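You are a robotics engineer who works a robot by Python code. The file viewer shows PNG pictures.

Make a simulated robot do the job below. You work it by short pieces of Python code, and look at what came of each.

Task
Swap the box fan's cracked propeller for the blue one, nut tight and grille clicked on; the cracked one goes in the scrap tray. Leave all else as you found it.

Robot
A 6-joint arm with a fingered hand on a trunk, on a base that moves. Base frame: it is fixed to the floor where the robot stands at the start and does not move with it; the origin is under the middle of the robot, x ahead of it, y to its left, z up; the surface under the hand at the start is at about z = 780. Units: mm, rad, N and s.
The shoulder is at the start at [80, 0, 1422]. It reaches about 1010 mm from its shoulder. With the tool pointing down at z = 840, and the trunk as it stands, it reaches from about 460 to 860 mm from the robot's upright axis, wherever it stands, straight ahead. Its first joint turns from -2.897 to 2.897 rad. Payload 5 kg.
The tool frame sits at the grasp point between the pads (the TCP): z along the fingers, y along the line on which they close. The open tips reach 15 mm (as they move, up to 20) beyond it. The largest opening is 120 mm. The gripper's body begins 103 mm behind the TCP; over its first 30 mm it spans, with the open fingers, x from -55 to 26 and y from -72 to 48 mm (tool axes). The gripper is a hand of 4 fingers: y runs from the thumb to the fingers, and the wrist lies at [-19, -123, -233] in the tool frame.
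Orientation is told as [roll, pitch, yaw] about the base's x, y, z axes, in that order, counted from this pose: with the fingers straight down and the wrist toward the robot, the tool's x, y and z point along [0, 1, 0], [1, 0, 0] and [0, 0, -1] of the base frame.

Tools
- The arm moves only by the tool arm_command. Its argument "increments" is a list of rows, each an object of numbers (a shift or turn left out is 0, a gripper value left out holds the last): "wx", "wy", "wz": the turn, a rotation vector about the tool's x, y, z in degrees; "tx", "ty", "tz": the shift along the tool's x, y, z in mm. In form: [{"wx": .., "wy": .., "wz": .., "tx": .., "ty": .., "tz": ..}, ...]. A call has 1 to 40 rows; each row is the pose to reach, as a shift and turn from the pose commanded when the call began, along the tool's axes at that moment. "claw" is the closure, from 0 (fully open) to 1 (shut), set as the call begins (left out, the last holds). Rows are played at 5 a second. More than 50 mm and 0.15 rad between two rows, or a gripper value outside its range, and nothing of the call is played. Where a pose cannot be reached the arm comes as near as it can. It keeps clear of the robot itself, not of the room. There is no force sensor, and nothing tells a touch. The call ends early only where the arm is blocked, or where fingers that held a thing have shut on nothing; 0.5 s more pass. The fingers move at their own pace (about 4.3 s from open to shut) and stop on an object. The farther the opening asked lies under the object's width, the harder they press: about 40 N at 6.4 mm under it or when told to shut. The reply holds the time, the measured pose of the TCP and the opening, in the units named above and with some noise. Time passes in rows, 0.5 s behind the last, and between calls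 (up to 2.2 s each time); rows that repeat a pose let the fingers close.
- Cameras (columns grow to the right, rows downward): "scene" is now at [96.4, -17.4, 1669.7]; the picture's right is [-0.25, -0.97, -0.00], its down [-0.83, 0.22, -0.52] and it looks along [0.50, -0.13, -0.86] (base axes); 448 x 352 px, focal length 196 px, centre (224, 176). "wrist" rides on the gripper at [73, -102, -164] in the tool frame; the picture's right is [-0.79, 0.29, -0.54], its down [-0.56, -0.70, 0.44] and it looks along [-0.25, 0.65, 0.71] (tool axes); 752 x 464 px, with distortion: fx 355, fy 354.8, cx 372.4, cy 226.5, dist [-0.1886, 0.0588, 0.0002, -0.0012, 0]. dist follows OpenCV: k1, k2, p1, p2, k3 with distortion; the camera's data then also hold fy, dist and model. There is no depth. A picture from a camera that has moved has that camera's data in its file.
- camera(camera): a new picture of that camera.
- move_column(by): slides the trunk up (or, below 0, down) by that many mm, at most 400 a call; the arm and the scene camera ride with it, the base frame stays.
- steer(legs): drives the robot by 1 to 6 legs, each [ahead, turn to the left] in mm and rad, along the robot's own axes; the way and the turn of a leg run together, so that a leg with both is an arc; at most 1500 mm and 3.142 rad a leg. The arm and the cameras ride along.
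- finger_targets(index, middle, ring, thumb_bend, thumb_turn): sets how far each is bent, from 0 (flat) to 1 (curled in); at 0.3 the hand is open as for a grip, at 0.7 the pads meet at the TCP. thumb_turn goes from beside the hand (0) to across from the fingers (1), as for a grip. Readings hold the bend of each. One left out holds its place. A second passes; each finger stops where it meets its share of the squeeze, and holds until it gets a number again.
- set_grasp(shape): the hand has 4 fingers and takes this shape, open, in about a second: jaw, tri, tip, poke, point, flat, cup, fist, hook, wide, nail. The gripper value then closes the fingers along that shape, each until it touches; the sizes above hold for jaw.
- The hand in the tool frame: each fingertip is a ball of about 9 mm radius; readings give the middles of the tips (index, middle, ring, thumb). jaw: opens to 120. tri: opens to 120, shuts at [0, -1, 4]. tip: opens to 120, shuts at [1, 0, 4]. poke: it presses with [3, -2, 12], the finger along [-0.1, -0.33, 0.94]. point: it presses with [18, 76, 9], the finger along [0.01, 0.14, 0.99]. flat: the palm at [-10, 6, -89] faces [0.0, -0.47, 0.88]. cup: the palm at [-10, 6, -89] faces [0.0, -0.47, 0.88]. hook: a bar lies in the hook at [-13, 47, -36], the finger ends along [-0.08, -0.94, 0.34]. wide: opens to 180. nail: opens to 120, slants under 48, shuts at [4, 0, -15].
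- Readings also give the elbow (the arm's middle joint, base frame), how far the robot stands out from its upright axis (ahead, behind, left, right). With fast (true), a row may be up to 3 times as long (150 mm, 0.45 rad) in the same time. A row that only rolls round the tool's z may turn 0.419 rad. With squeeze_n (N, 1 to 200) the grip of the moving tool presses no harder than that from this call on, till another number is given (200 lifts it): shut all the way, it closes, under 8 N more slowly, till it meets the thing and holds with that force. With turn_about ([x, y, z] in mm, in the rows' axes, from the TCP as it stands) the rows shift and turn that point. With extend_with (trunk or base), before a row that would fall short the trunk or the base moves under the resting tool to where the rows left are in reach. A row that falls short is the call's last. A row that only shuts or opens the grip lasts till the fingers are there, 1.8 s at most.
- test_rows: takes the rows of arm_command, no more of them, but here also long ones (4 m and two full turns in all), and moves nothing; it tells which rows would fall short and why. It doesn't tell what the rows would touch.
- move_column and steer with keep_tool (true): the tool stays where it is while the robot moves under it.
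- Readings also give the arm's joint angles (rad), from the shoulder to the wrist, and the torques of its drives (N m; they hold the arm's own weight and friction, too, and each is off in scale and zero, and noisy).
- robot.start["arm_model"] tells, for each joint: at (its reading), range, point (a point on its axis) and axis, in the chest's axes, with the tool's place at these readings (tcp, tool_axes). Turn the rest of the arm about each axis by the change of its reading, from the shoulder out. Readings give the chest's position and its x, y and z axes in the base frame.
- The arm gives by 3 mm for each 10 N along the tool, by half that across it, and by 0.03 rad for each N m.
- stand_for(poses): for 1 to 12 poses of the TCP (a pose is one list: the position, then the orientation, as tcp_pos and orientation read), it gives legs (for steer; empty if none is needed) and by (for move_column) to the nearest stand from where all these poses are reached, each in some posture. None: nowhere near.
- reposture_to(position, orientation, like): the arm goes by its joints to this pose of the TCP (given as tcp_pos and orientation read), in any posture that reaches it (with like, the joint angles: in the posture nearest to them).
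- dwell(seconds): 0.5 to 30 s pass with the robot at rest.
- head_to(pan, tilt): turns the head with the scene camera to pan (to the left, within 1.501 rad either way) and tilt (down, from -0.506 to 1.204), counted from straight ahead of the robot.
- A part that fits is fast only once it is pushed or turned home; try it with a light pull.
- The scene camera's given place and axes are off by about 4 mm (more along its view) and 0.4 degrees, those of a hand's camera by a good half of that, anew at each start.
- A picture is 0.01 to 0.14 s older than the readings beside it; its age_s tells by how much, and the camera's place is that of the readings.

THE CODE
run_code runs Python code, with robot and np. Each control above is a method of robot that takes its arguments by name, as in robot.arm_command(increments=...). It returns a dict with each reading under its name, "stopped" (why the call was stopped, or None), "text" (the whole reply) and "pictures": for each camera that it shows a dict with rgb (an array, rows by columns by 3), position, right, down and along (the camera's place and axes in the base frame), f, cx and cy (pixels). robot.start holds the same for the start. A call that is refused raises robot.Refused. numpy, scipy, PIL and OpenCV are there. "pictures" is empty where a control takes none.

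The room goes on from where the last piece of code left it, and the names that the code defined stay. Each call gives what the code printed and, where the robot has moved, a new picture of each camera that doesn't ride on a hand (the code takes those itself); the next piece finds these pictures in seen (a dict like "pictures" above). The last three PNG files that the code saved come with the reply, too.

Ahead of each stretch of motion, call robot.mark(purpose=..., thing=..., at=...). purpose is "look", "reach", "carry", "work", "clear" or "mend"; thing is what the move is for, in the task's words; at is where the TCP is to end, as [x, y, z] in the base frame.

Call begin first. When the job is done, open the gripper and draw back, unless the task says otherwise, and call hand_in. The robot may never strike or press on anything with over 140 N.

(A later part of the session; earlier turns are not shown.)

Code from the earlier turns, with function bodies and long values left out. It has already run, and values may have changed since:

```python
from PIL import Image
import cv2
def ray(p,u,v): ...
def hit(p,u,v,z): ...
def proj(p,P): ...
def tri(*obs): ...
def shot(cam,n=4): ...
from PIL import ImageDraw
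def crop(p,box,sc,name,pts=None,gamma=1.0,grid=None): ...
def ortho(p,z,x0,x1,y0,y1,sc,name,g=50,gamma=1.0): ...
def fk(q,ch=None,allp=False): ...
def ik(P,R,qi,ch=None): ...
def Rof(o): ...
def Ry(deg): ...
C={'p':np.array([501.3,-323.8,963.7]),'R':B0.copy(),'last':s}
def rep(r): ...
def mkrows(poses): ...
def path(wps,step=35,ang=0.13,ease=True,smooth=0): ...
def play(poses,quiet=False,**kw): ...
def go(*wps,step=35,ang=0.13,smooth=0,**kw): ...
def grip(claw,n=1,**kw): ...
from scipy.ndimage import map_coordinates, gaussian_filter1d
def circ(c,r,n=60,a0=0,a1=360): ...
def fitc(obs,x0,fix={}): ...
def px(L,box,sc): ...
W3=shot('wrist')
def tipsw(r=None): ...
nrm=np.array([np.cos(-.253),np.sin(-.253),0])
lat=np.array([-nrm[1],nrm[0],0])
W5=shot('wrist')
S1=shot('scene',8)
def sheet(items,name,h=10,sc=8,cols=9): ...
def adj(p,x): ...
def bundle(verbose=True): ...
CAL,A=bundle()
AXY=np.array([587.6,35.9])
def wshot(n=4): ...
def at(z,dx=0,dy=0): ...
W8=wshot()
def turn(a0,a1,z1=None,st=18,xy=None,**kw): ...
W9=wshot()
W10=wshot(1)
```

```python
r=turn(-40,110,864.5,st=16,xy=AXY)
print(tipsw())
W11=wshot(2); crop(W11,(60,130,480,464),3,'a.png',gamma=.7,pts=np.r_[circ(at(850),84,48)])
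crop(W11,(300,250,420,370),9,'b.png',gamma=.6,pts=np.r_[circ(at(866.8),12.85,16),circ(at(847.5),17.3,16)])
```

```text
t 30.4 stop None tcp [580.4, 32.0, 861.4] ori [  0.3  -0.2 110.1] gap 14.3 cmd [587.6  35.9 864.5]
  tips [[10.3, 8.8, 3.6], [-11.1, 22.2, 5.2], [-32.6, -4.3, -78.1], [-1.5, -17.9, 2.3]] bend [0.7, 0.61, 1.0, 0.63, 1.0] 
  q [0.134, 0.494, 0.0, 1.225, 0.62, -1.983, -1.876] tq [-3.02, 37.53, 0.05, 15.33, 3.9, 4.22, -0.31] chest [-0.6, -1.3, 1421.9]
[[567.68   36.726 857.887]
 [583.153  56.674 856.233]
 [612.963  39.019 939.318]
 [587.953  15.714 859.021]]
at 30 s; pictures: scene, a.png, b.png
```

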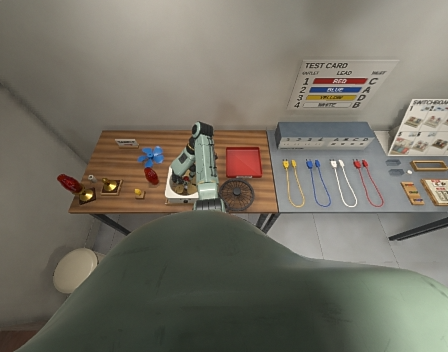

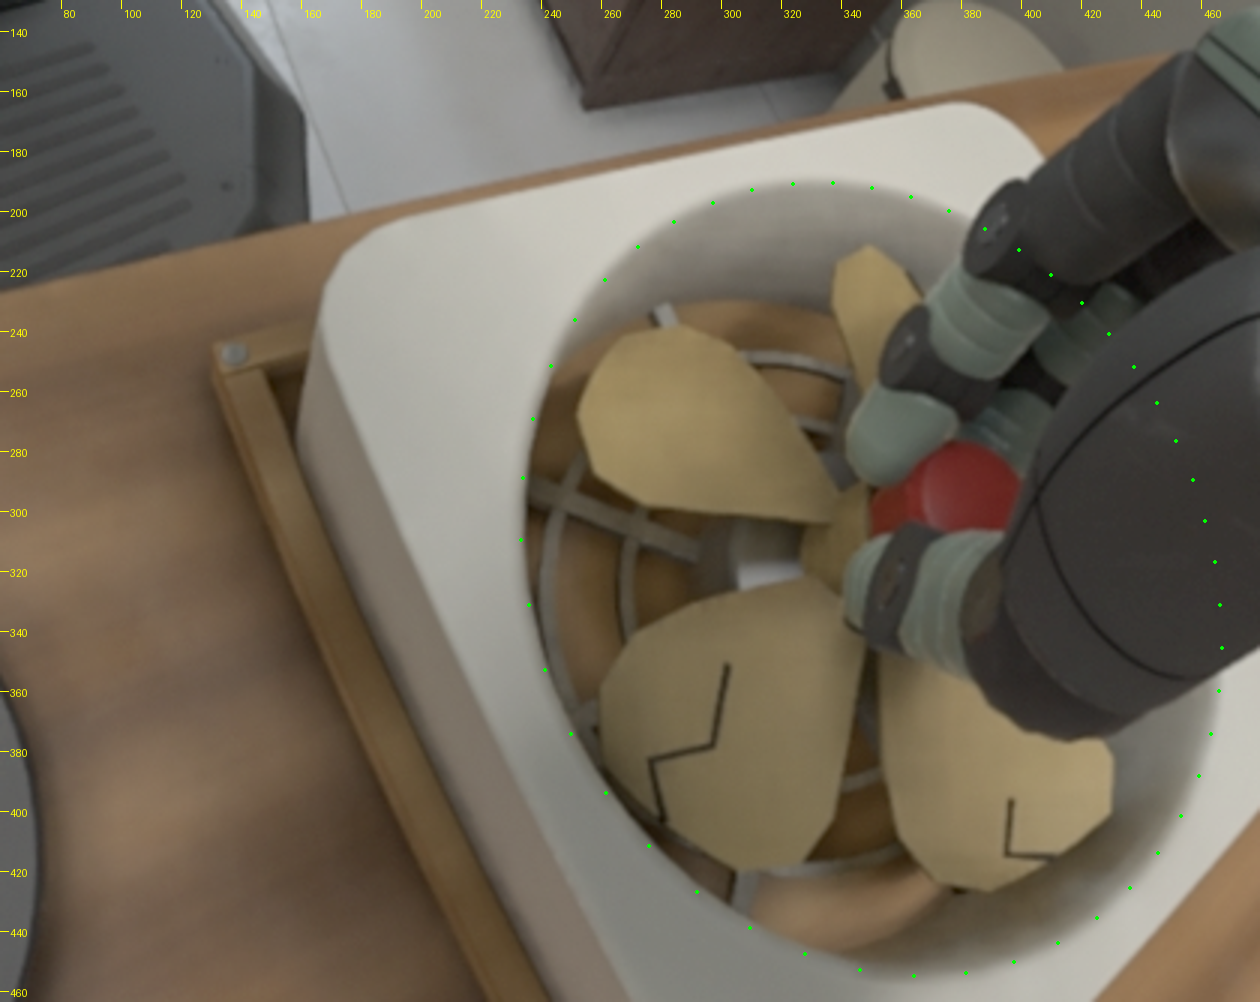

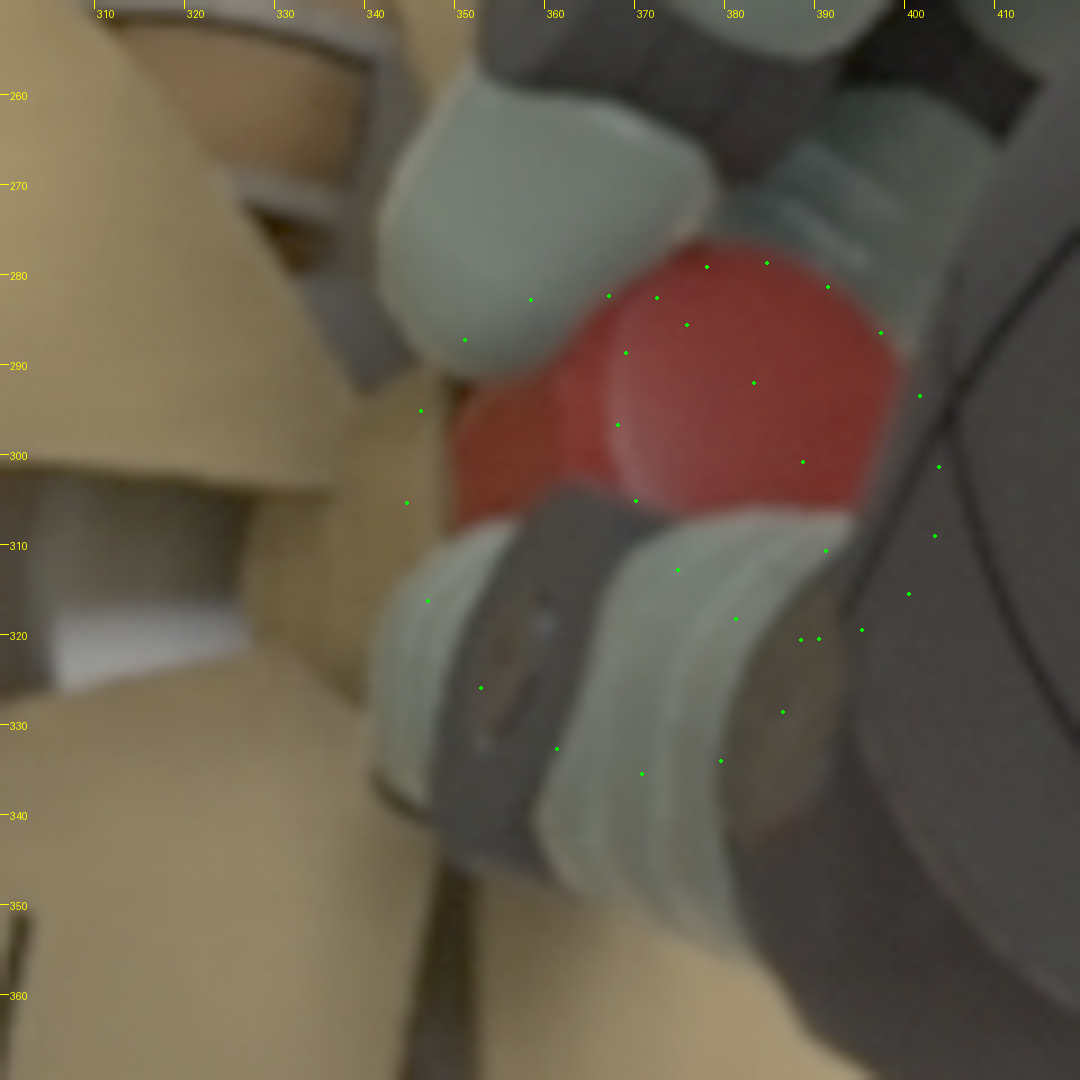

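```python
for p,uv in[(W11,(60+728/3-.5,130+664/3-.5))]:
    d=hit(p,*uv,831)[:2]-AXY; print(np.degrees(np.arctan2(d[1],d[0])),np.linalg.norm(d))
def plane_view(p,o,eu,ev,w,h,sc):
    U,Vv=np.meshgrid(np.arange(-w/2,w/2,1/sc),np.arange(-h/2,h/2,1/sc))
    P=np.array(o)+U.reshape(-1,1)*eu+Vv.reshape(-1,1)*ev
    uv=proj(p,P).reshape(*U.shape,2).astype(np.float32)
    return cv2.remap(p['rgb'],uv[...,0],uv[...,1],cv2.INTER_CUBIC)
o=np.array(at(820))-nrm*98
ims=[plane_view(p,o,-lat,np.array([0,0,-1.]),160,80,4.5) for p in (S1,A['W5'],A['W6'],adj(W3,CAL),A['W2'],A['W1'])]
Image.fromarray(np.vstack([np.hstack(ims[i:i+2]) for i in(0,2,4)])).save('a.png')
crop(W5,(0,20,70,100),12,'b.png',gamma=.7)
crop(W5,(100,0,220,80),10,'c.png',gamma=.7)
```

```text
-101.0164072193655 45.40183724673259
at 30 s; pictures: a.png, b.png, c.png
```

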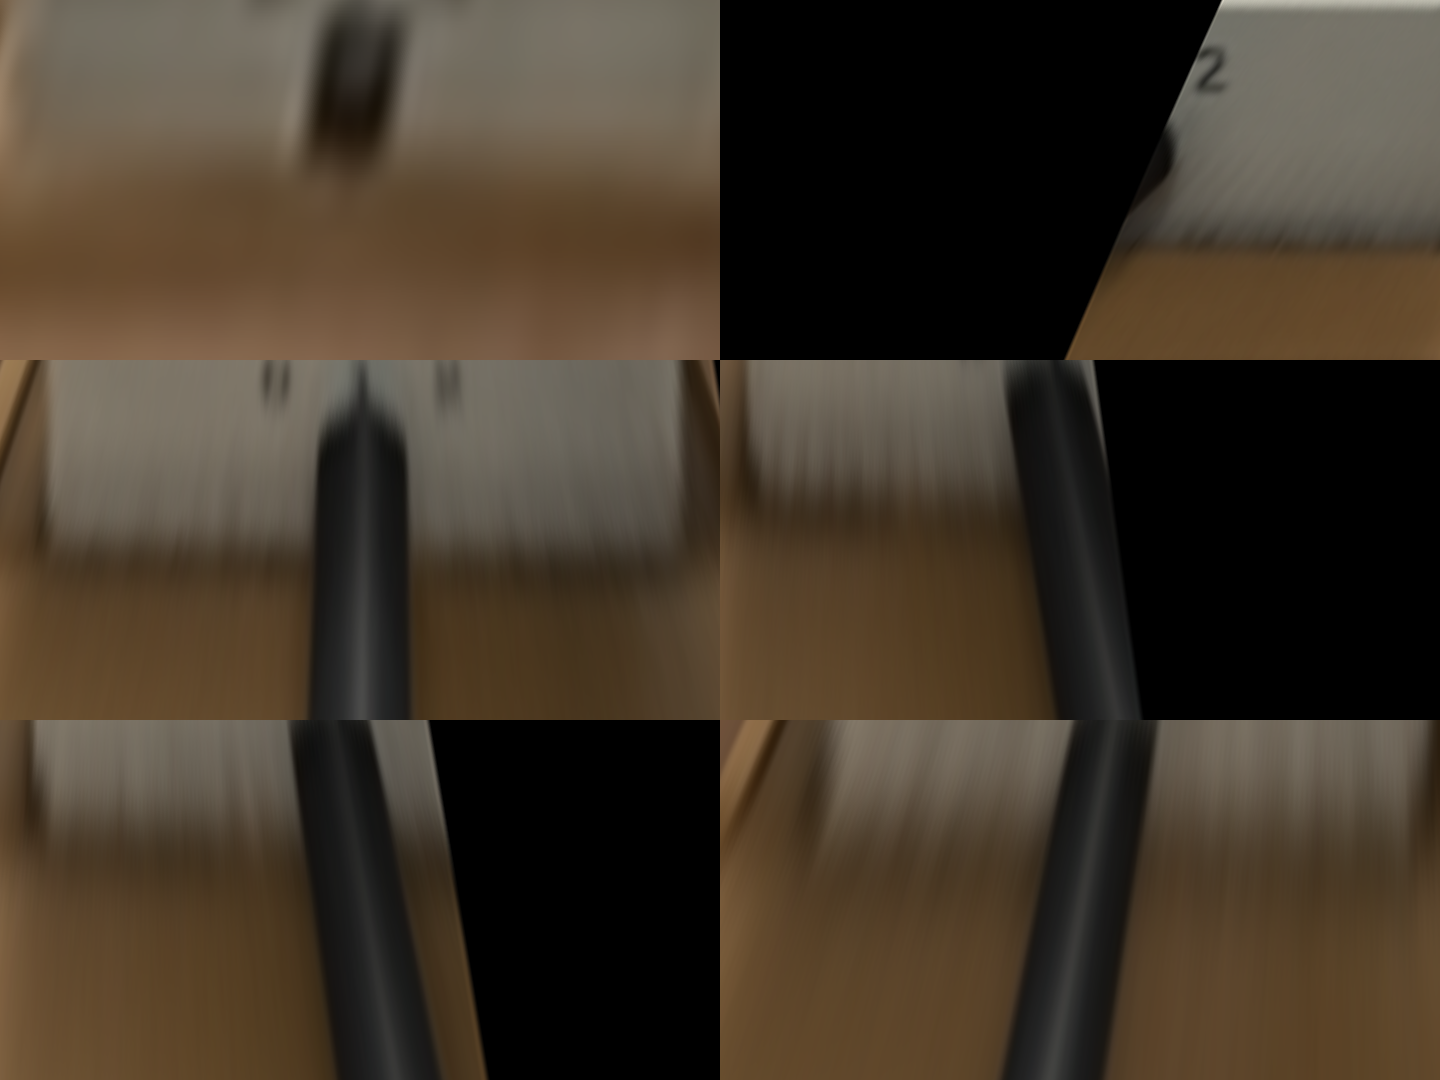

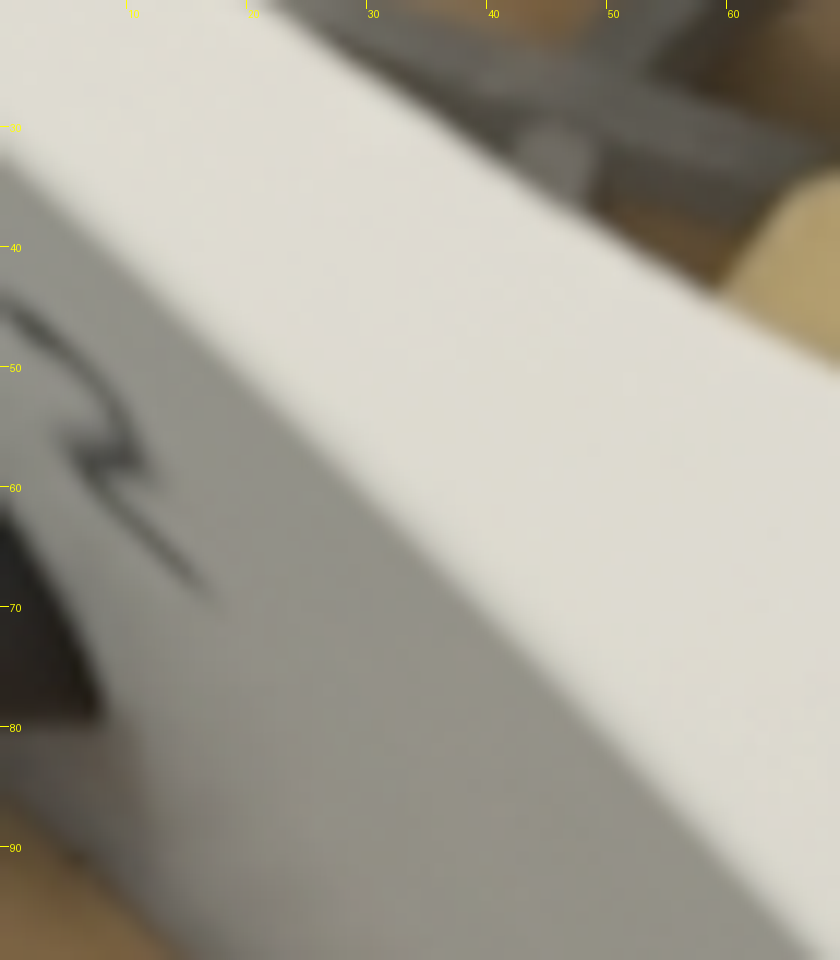

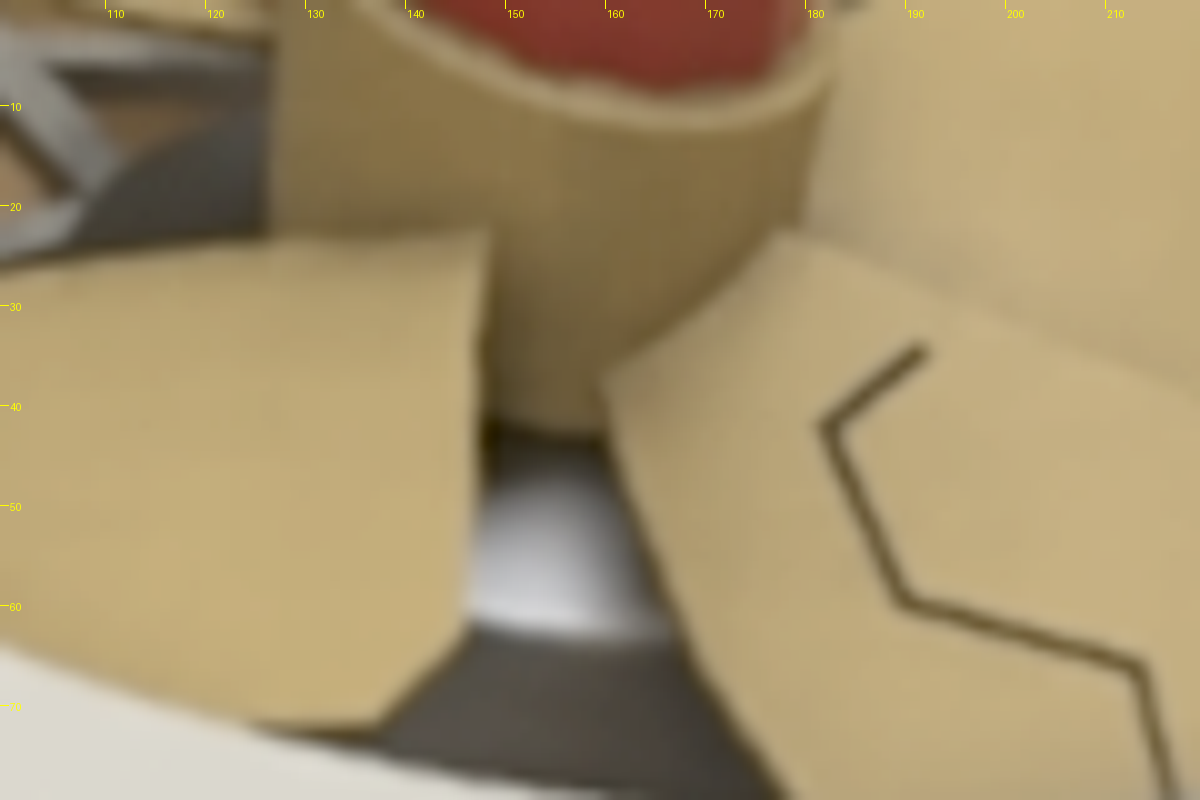

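```python
r=play([(np.array(at(863)),C['R'])]*3,claw=0.58,quiet=True); print(r['finger_gap'],r['time'])
Wa=wshot(2)
r=turn(110,-85,864,st=22)
W12=wshot(); 
crop(W12,(300,250,420,370),9,'b.png',gamma=.6,pts=np.r_[circ(at(866.8),12.85,16),circ(at(847.5),17.3,16)])
crop(W8,(300,250,420,370),9,'a.png',gamma=.6,pts=np.r_[circ(at(866.8),12.85,16),circ(at(847.5),17.3,16)])
crop(Wa,(300,250,420,370),9,'c.png',gamma=.6,pts=np.r_[circ(at(866.8),12.85,16),circ(at(847.5),17.3,16)])
```

```text
51.4 32.1
t 35.7 stop None tcp [586.0, 35.5, 862.3] ori [  0.1   0.  -85.1] gap 51.0 cmd [587.6  35.9 864. ]
  tips [[11.0, 33.3, 4.7], [-10.8, 33.8, 5.1], [-32.9, -8.7, -66.4], [-0.7, -35.1, 3.3]] bend [0.53, 0.53, 0.95, 0.53, 1.0] 
  q [-0.318, 0.314, 0.0, 1.513, -0.672, -1.913, 1.599] tq [0.5, 23.62, -0.49, 11.62, -1.34, 0.55, -0.03] chest [0.7, -0.1, 1422.8]
at 36 s; pictures: scene, b.png, a.png, c.png
```

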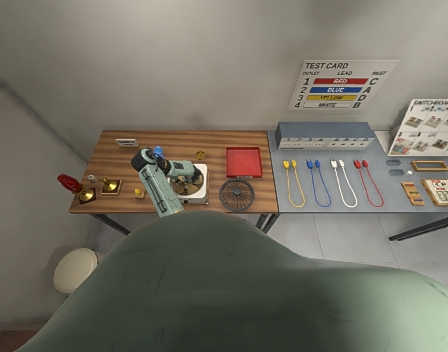

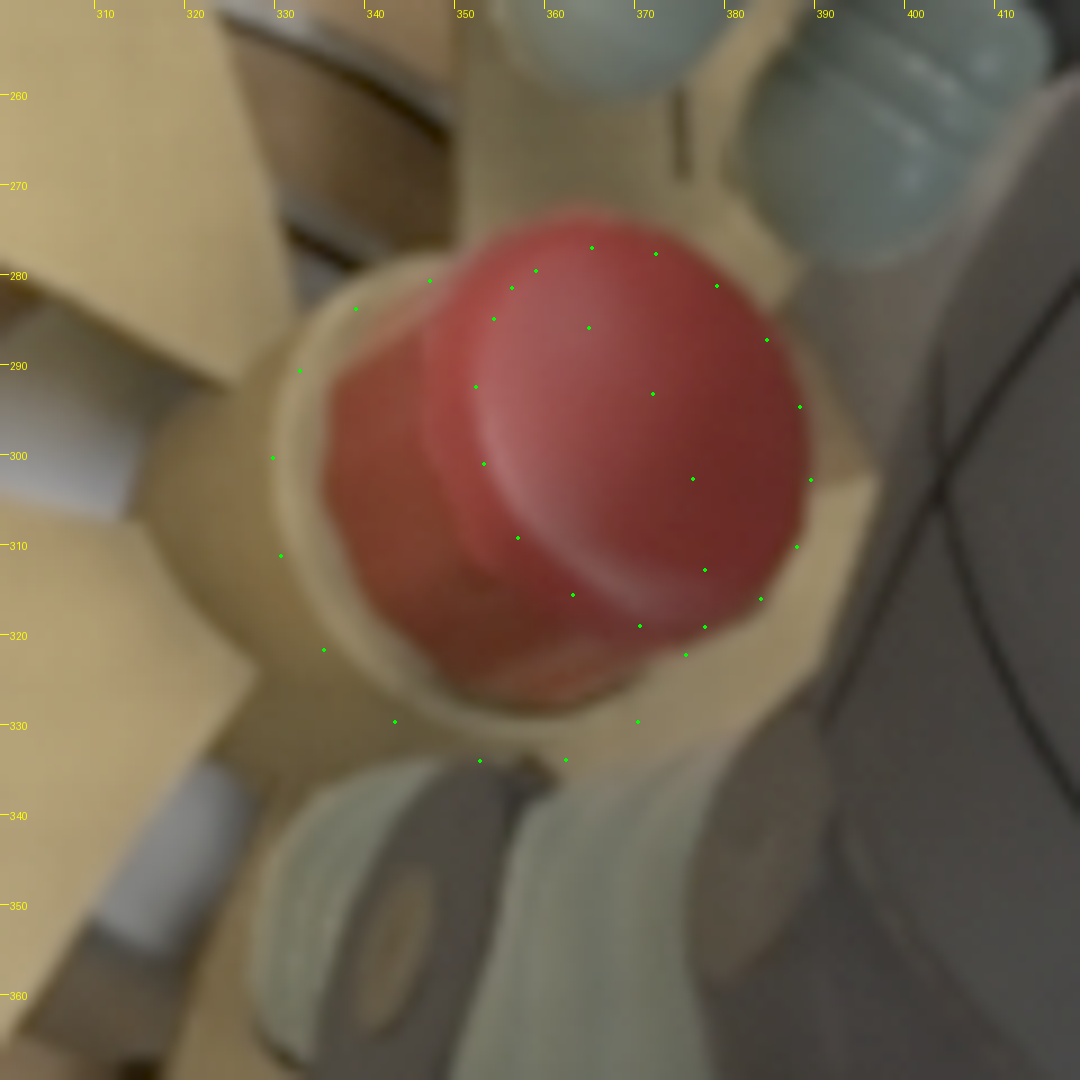

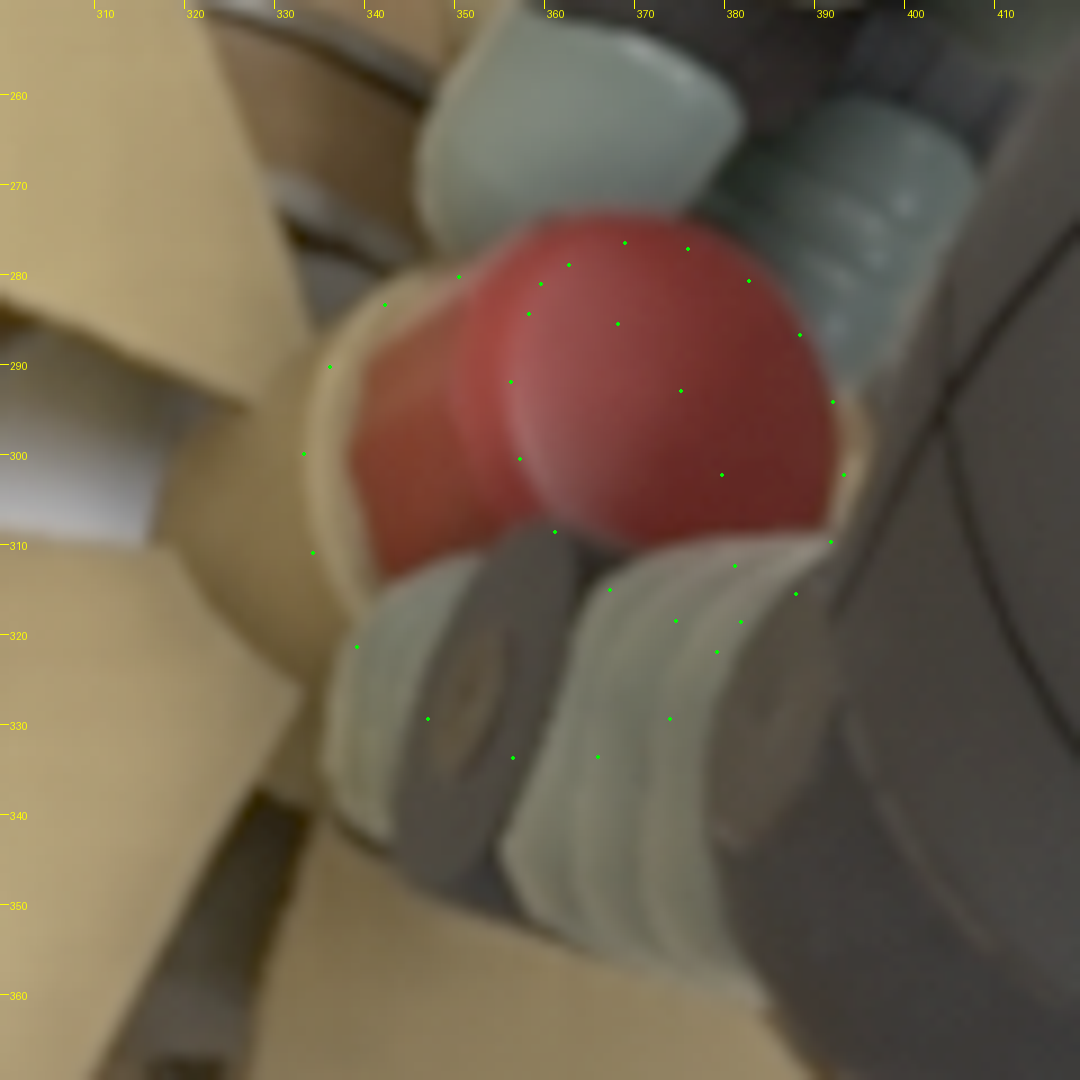

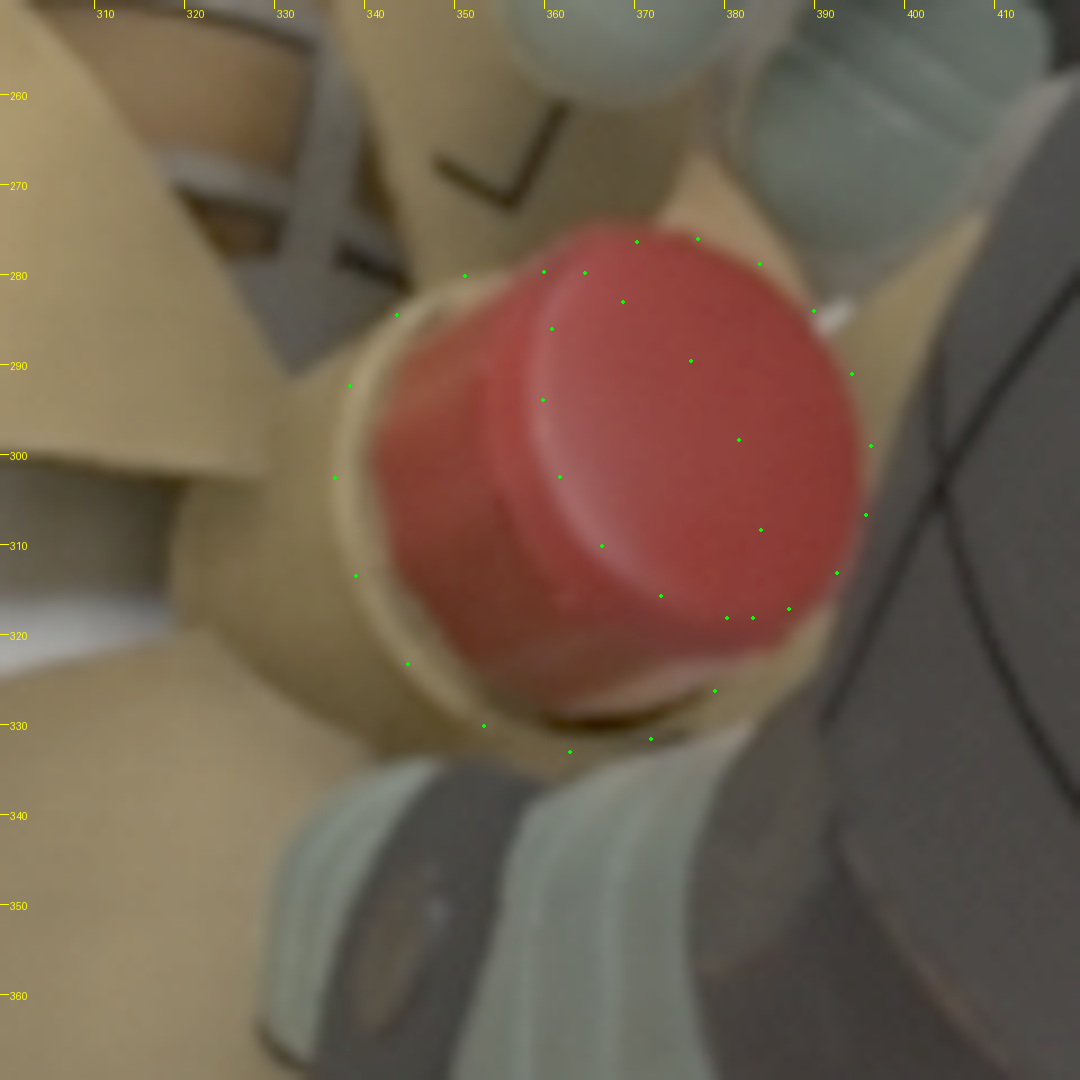

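```python
def topview(p,z,h=30,sc=8,c=None,gamma=.7):
    c=AXY if c is None else c
    a=plane_view(p,[c[0],c[1],z],np.array([0,-1.,0]),np.array([-1.,0,0]),2*h,2*h,sc); return (255*(a/255.)**gamma).astype(np.uint8)
def unwrap(p,r,z0,z1,c=None,sa=4,sz=8):
    c=AXY if c is None else c
    a,z=np.meshgrid(np.radians(np.arange(0,360,1/sa)),np.arange(z1,z0,-1/sz))
    P=np.c_[c[0]+r*np.cos(a.ravel()),c[1]+r*np.sin(a.ravel()),z.ravel()]
    uv=proj(p,P).reshape(*a.shape,2).astype(np.float32); im=cv2.remap(p['rgb'],uv[...,0],uv[...,1],cv2.INTER_CUBIC)
    d=p['position'][:2]-c; vis=(np.cos(a)*d[0]+np.sin(a)*d[1])>r; im[~vis]=0
    return (255*np.clip(im/190.,0,1)**.8).astype(np.uint8)
L=[('W6',A['W6']),('W7',A['W7']),('W8',W8),('W10',W10),('Wa',Wa),('W12',W12)]
ims=[topview(p,848) for n,p in L]
Image.fromarray(np.vstack([np.hstack(ims[:3]),np.hstack(ims[3:])])).save('a.png')
im=Image.fromarray(np.vstack([unwrap(p,14.8,842,870,sz=6) for n,p in L]));d=ImageDraw.Draw(im)
for a in range(0,360,10):
    for k in range(6): d.line([a*4,k*168,a*4,k*168+6],fill='yellow'); d.text((a*4+2,k*168+2),str(a),fill='yellow')
im.save('b.png')
```

```text
at 36 s; pictures: a.png, b.png
```

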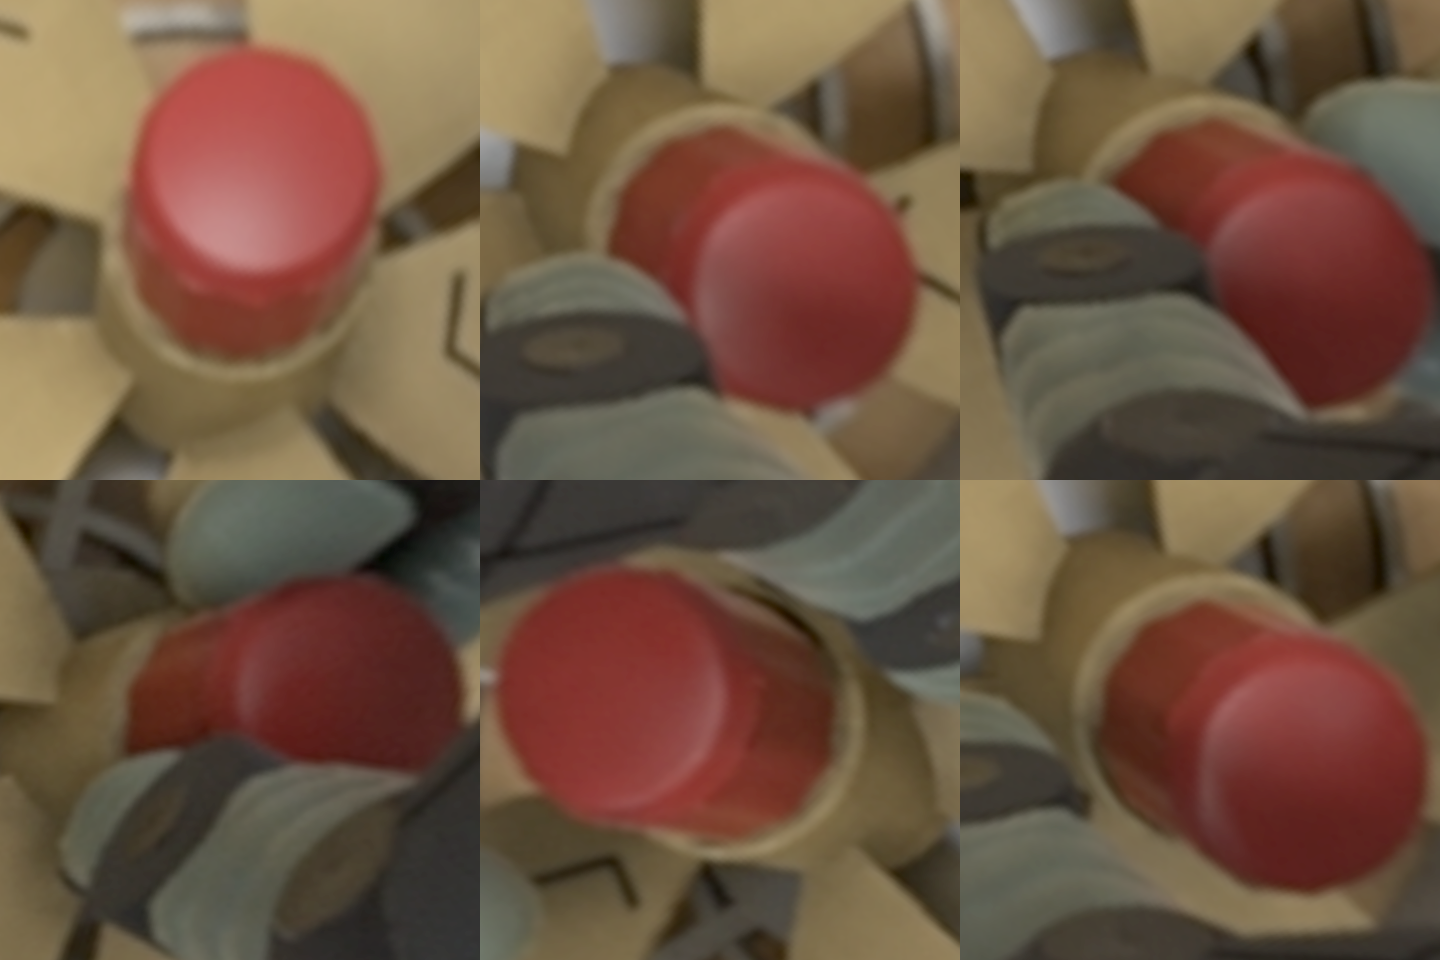

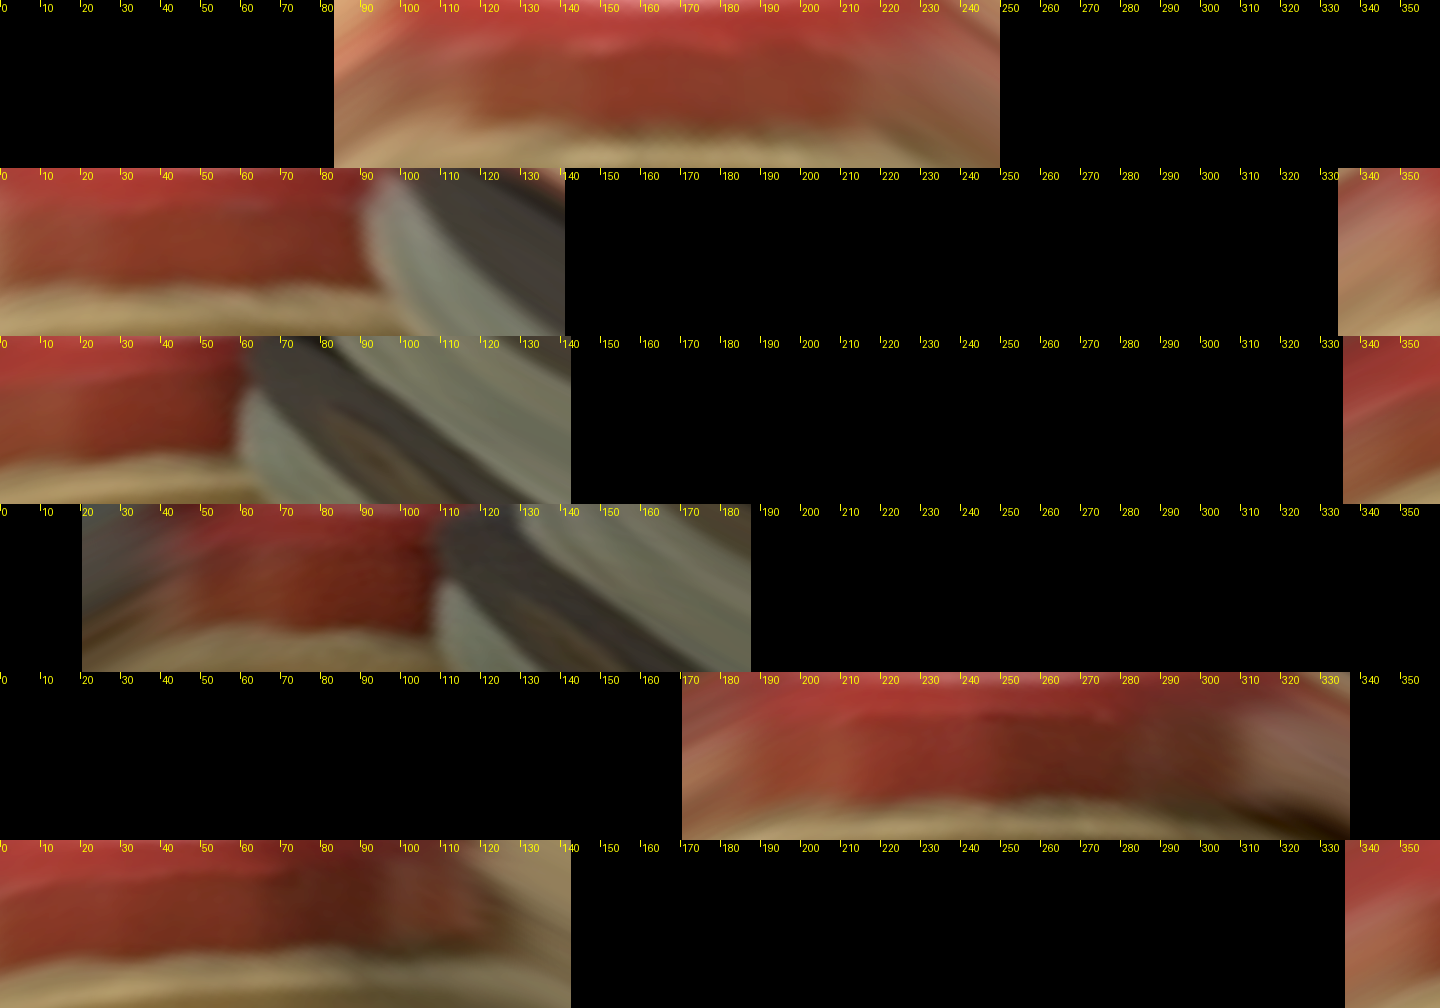

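```python
def edge_pts(p,c,r,a0=0,a1=360,n=120,w=3.0,chan=None,sign=1,thr=4):
    img=p['rgb'].astype(float); g=img.mean(2) if chan is None else chan(img)
    out=[]
    for a in np.radians(np.linspace(a0,a1,n,endpoint=False)):
        rr=np.arange(r-w,r+w,.05); P=np.c_[c[0]+rr*np.cos(a),c[1]+rr*np.sin(a),np.full(len(rr),c[2])]
        uv=proj(p,P)
        if uv.min()<1 or uv[:,0].max()>750 or uv[:,1].max()>462: continue
        v=map_coordinates(g,[uv[:,1],uv[:,0]],order=1); dv=sign*gaussian_filter1d(v,8,order=1)/.05
        i=np.argmax(dv)
        if dv[i]>thr and 8<i<len(rr)-8: out.append((*uv[i],np.degrees(a),rr[i],dv[i]))
    return np.array(out)
def reg(pa,pb,z=850,h=125,sc=4):
    a=topview(pa,z,h,sc,gamma=1).astype(np.float32);b=topview(pb,z,h,sc,gamma=1).astype(np.float32)
    wa=(a.min(2)>175).astype(np.uint8); wa=cv2.morphologyEx(wa,cv2.MORPH_OPEN,np.ones((15,15),np.uint8))
    m=cv2.dilate(wa,np.ones((25,25),np.uint8))
    U,Vv=np.meshgrid(np.arange(-h,h,1/sc),np.arange(-h,h,1/sc)); uv=proj(pa,np.c_[AXY[0]-Vv.ravel(),AXY[1]-U.ravel(),np.full(U.size,z)]).reshape(*U.shape,2)
    m[(uv[...,0]>360)|(uv[...,1]>450)]=0
    ga=np.clip(a.min(2),130,190);gb=np.clip(b.min(2)*np.median(a.min(2)[wa>0])/np.median(b.min(2)[wa>0]),130,190).astype(np.float32)
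    cc,M=cv2.findTransformECC(ga,gb,np.eye(2,3,dtype=np.float32),cv2.MOTION_EUCLIDEAN,(3,200,1e-7),m,9)
    c=M@[h*sc,h*sc,1]-h*sc; return np.array([-c[1],-c[0]])/sc,cc
d,cc=reg(W8,W12);print(d,cc)
a=topview(W8,866.8,22,14);b=topview(W12,866.8,22,14,c=AXY+d)
red=lambda im: im[...,0]-im[...,1]
e8=edge_pts(W8,at(866.8),13,200,330,26,2.5,red,-1);e12=edge_pts(W12,[*(AXY+d),866.8],13,200,330,26,2.5,red,-1)
print(np.c_[e8[:,2],e8[:,3]].T,'\n',np.c_[e12[:,2],e12[:,3]].T)
Image.fromarray(np.hstack([a,b])).save('a.png')
```

```text
[0.084 0.133] 0.9971285758255944
[[200.   205.   210.   215.   220.   225.   230.   235.   240.   245.
  250.   255.   260.   265.   270.   275.   280.   285.   290.   295.
  300.   305.   310.   315.   320.   325.  ]
 [ 13.1   12.4   12.8   12.85  12.6   12.8   13.2   13.2   13.4   13.55
   13.7   13.85  14.05  14.1   14.25  14.3   14.5   14.55  14.6   14.5
   14.6   14.6   14.65  14.7   14.75  14.8 ]] 
 [[200.   205.   210.   215.   220.   225.   230.   235.   240.   245.
  250.   255.   260.   265.   270.   275.   280.   285.   290.   295.
  300.   305.   310.   315.   320.   325.  ]
 [ 12.65  12.85  13.05  13.1   13.1   13.55  13.6   13.45  14.05  14.25
   14.3   14.1   14.    14.05  14.2   14.45  14.45  14.5   14.55  14.55
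   14.6   14.7   14.75  14.8   14.8   14.8 ]]
at 36 s; pictures: a.png
```

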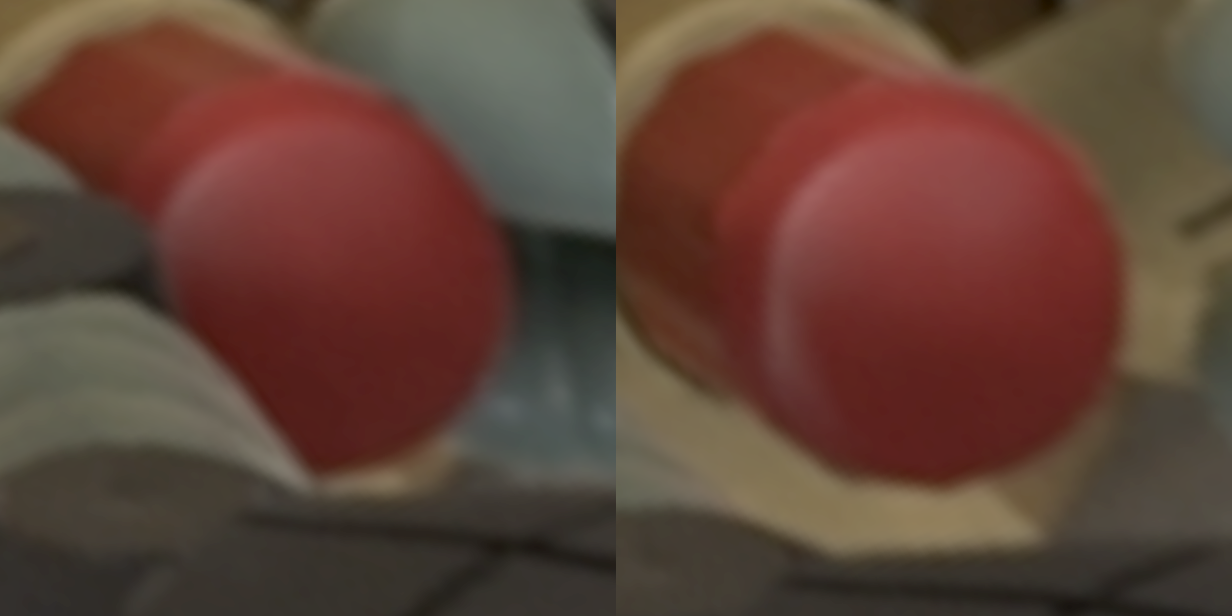

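```python
r=play([(np.array(at(864.5,.8,0)),C['R'])],claw=1.0,squeeze_n=20)
print(tipsw())
r=turn(-85,110,867,st=18,xy=AXY)
print(tipsw())
W13=wshot(2)
crop(W13,(240,220,440,430),5,'b.png',gamma=.6,pts=np.r_[circ(at(866.8),12.85,16),circ(at(847.5),17.3,16)])
```

```text
t 37.8 stop None tcp [586.2, 36.2, 864.3] ori [  0.1   0.  -85.1] gap 21.6 cmd [588.4  35.9 864.5]
  tips [[11.9, 18.1, 5.3], [-11.1, 18.0, 3.7], [-32.9, -8.4, -72.8], [0.1, -21.4, 2.7]] bend [0.64, 0.64, 0.99, 0.62, 1.0] 
  q [-0.319, 0.316, 0.0, 1.513, -0.672, -1.915, 1.599] tq [0.88, 23.17, -1.04, 12.91, -1.19, 0.74, 0.08] chest [0.8, -0.1, 1422.8]
[[599.613  19.187 859.012]
 [576.687  17.315 860.589]
 [552.629  41.744 937.067]
 [584.469  57.53  861.6  ]]
t 40.9 stop None tcp [587.7, 36.8, 864.1] ori [  0.   -0.5 110.3] gap 20.6 cmd [587.6  35.9 867. ]
  tips [[10.7, 17.3, 4.5], [-11.0, 16.9, 4.8], [-32.7, -4.8, -77.4], [-0.1, -20.9, 3.3]] bend [0.64, 0.64, 1.0, 0.62, 1.0] 
  q [0.129, 0.504, 0.0, 1.22, 0.627, -1.981, -1.873] tq [1.15, 27.1, 0.56, 11.39, 1.53, -2.26, 0.17] chest [1.7, 1.0, 1422.5]
[[571.65   49.352 859.756]
 [592.141  56.506 859.452]
 [620.276  42.987 941.454]
 [595.032  17.261 860.612]]
at 41 s; pictures: scene, b.png
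```

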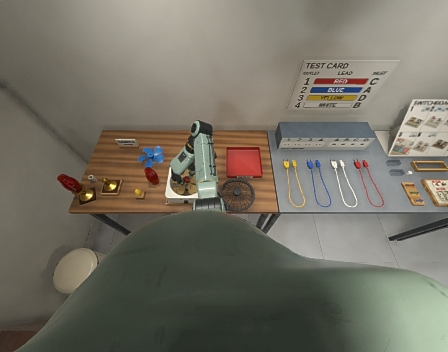

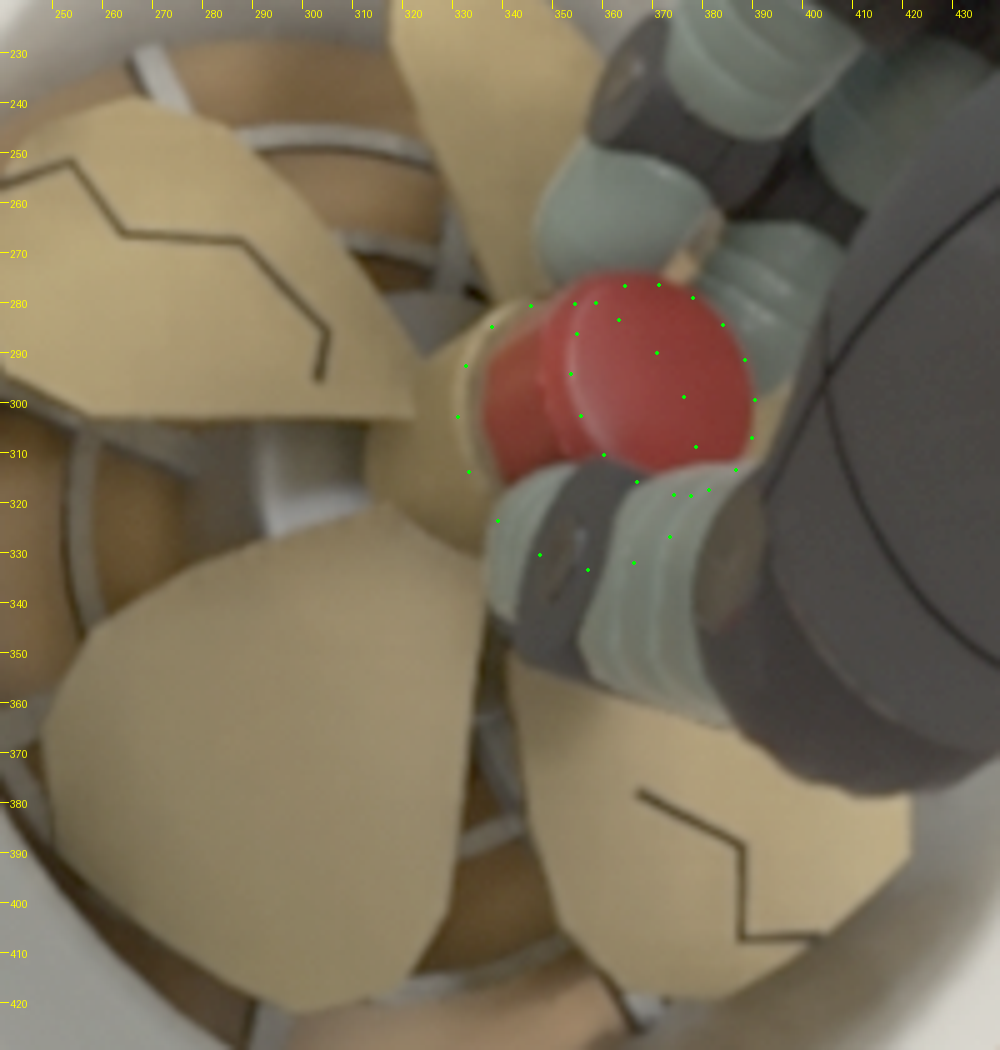

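```python
def rise(pa,pb,z=866.8):
    d,cc=reg(pa,pb); v=AXY-pa['position'][:2]; a=np.degrees(np.arctan2(v[1],v[0])); k=np.linalg.norm(v)/(pa['position'][2]-z)
    ea=edge_pts(pa,at(z),14.5,a-30,a+30,24,4,red,-1);eb=edge_pts(pb,[*(AXY+d),z],14.5,a-30,a+30,24,4,red,-1)
    print('reg',d,round(cc,3),'r',np.median(ea[:,3]).round(2),np.median(eb[:,3]).round(2),'rise',((np.median(eb[:,3])-np.median(ea[:,3]))/k).round(2))
    return np.hstack([topview(pa,z-8,30,11),topview(pb,z-8,30,11,c=AXY+d)])
rise(W8,W12)
Image.fromarray(rise(Wa,W13)).save('a.png')
d=hit(W13,367.3,378,831)[:2]-AXY; print(np.degrees(np.arctan2(d[1],d[0])),np.linalg.norm(d))
crop(W12,(200,180,470,464),4,'b.png')
```

```text
reg [0.084 0.133] 0.997 r 13.38 13.9 rise 0.65
reg [-0.58   0.139] 0.998 r 12.1 13.1 rise 1.23
-23.885979014181167 44.62718386790646
at 41 s; pictures: a.png, b.png
```

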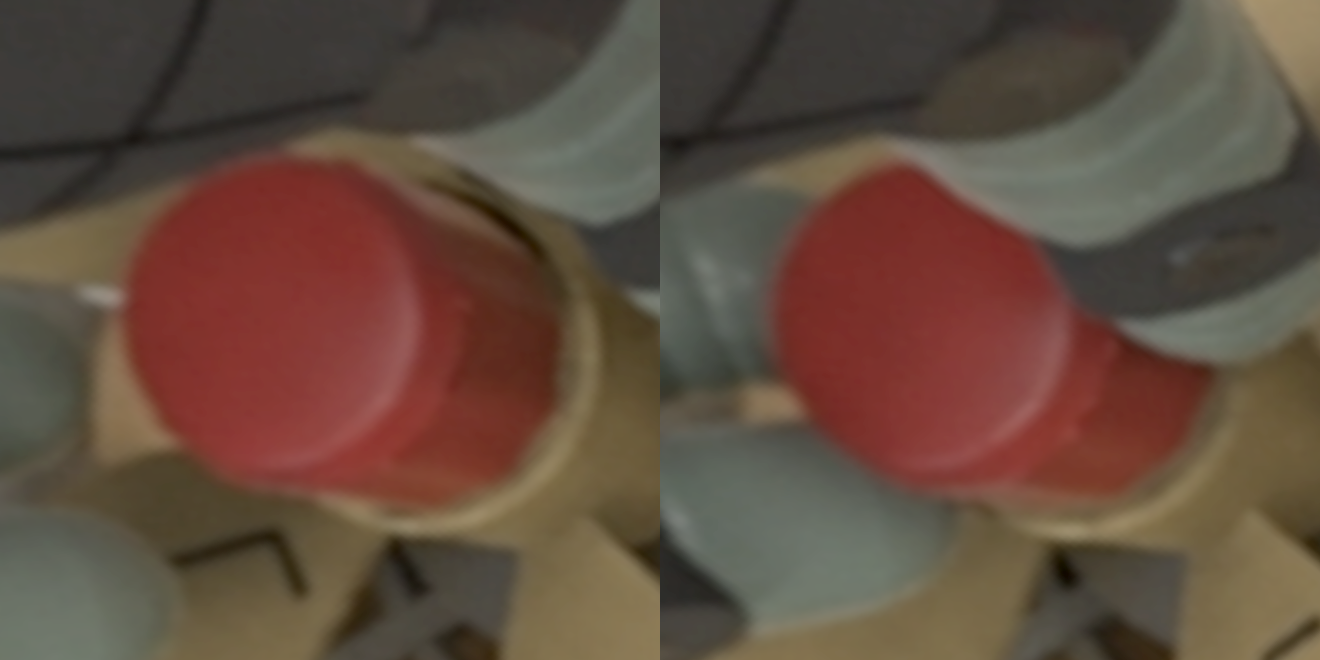

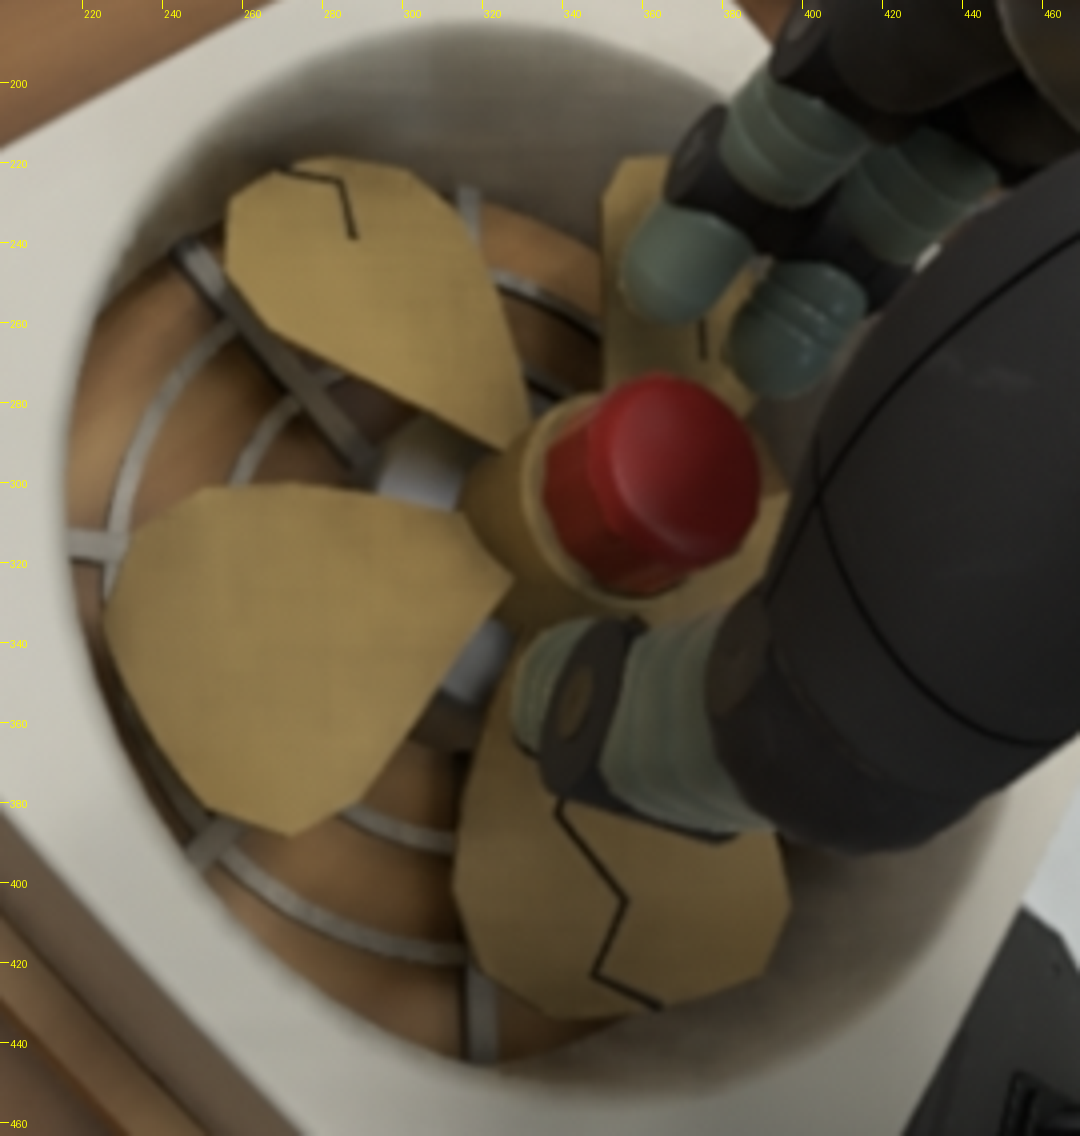

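```python
r=go((at(870.5),None),step=4)
W14=wshot(2); Image.fromarray(rise(Wa,W14)).save('a.png')
```

```text
t 41.2 stop None tcp [586.5, 36.6, 864.7] ori [  0.1  -0.5 110.2] gap 20.7 cmd [587.6  35.9 870.5]
  tips [[10.7, 17.3, 4.5], [-11.0, 16.9, 4.8], [-32.7, -4.8, -77.4], [-0.1, -20.9, 3.3]] bend [0.64, 0.64, 1.0, 0.62, 1.0] 
  q [0.129, 0.504, 0.0, 1.222, 0.627, -1.983, -1.869] tq [1.0, 31.1, 0.19, 13.85, 2.25, -2.71, 0.22] chest [2.1, 1.4, 1420.8]
reg [-0.99  -2.353] 0.997 r 12.1 13.4 rise 1.61
at 41 s; pictures: scene, a.png
```

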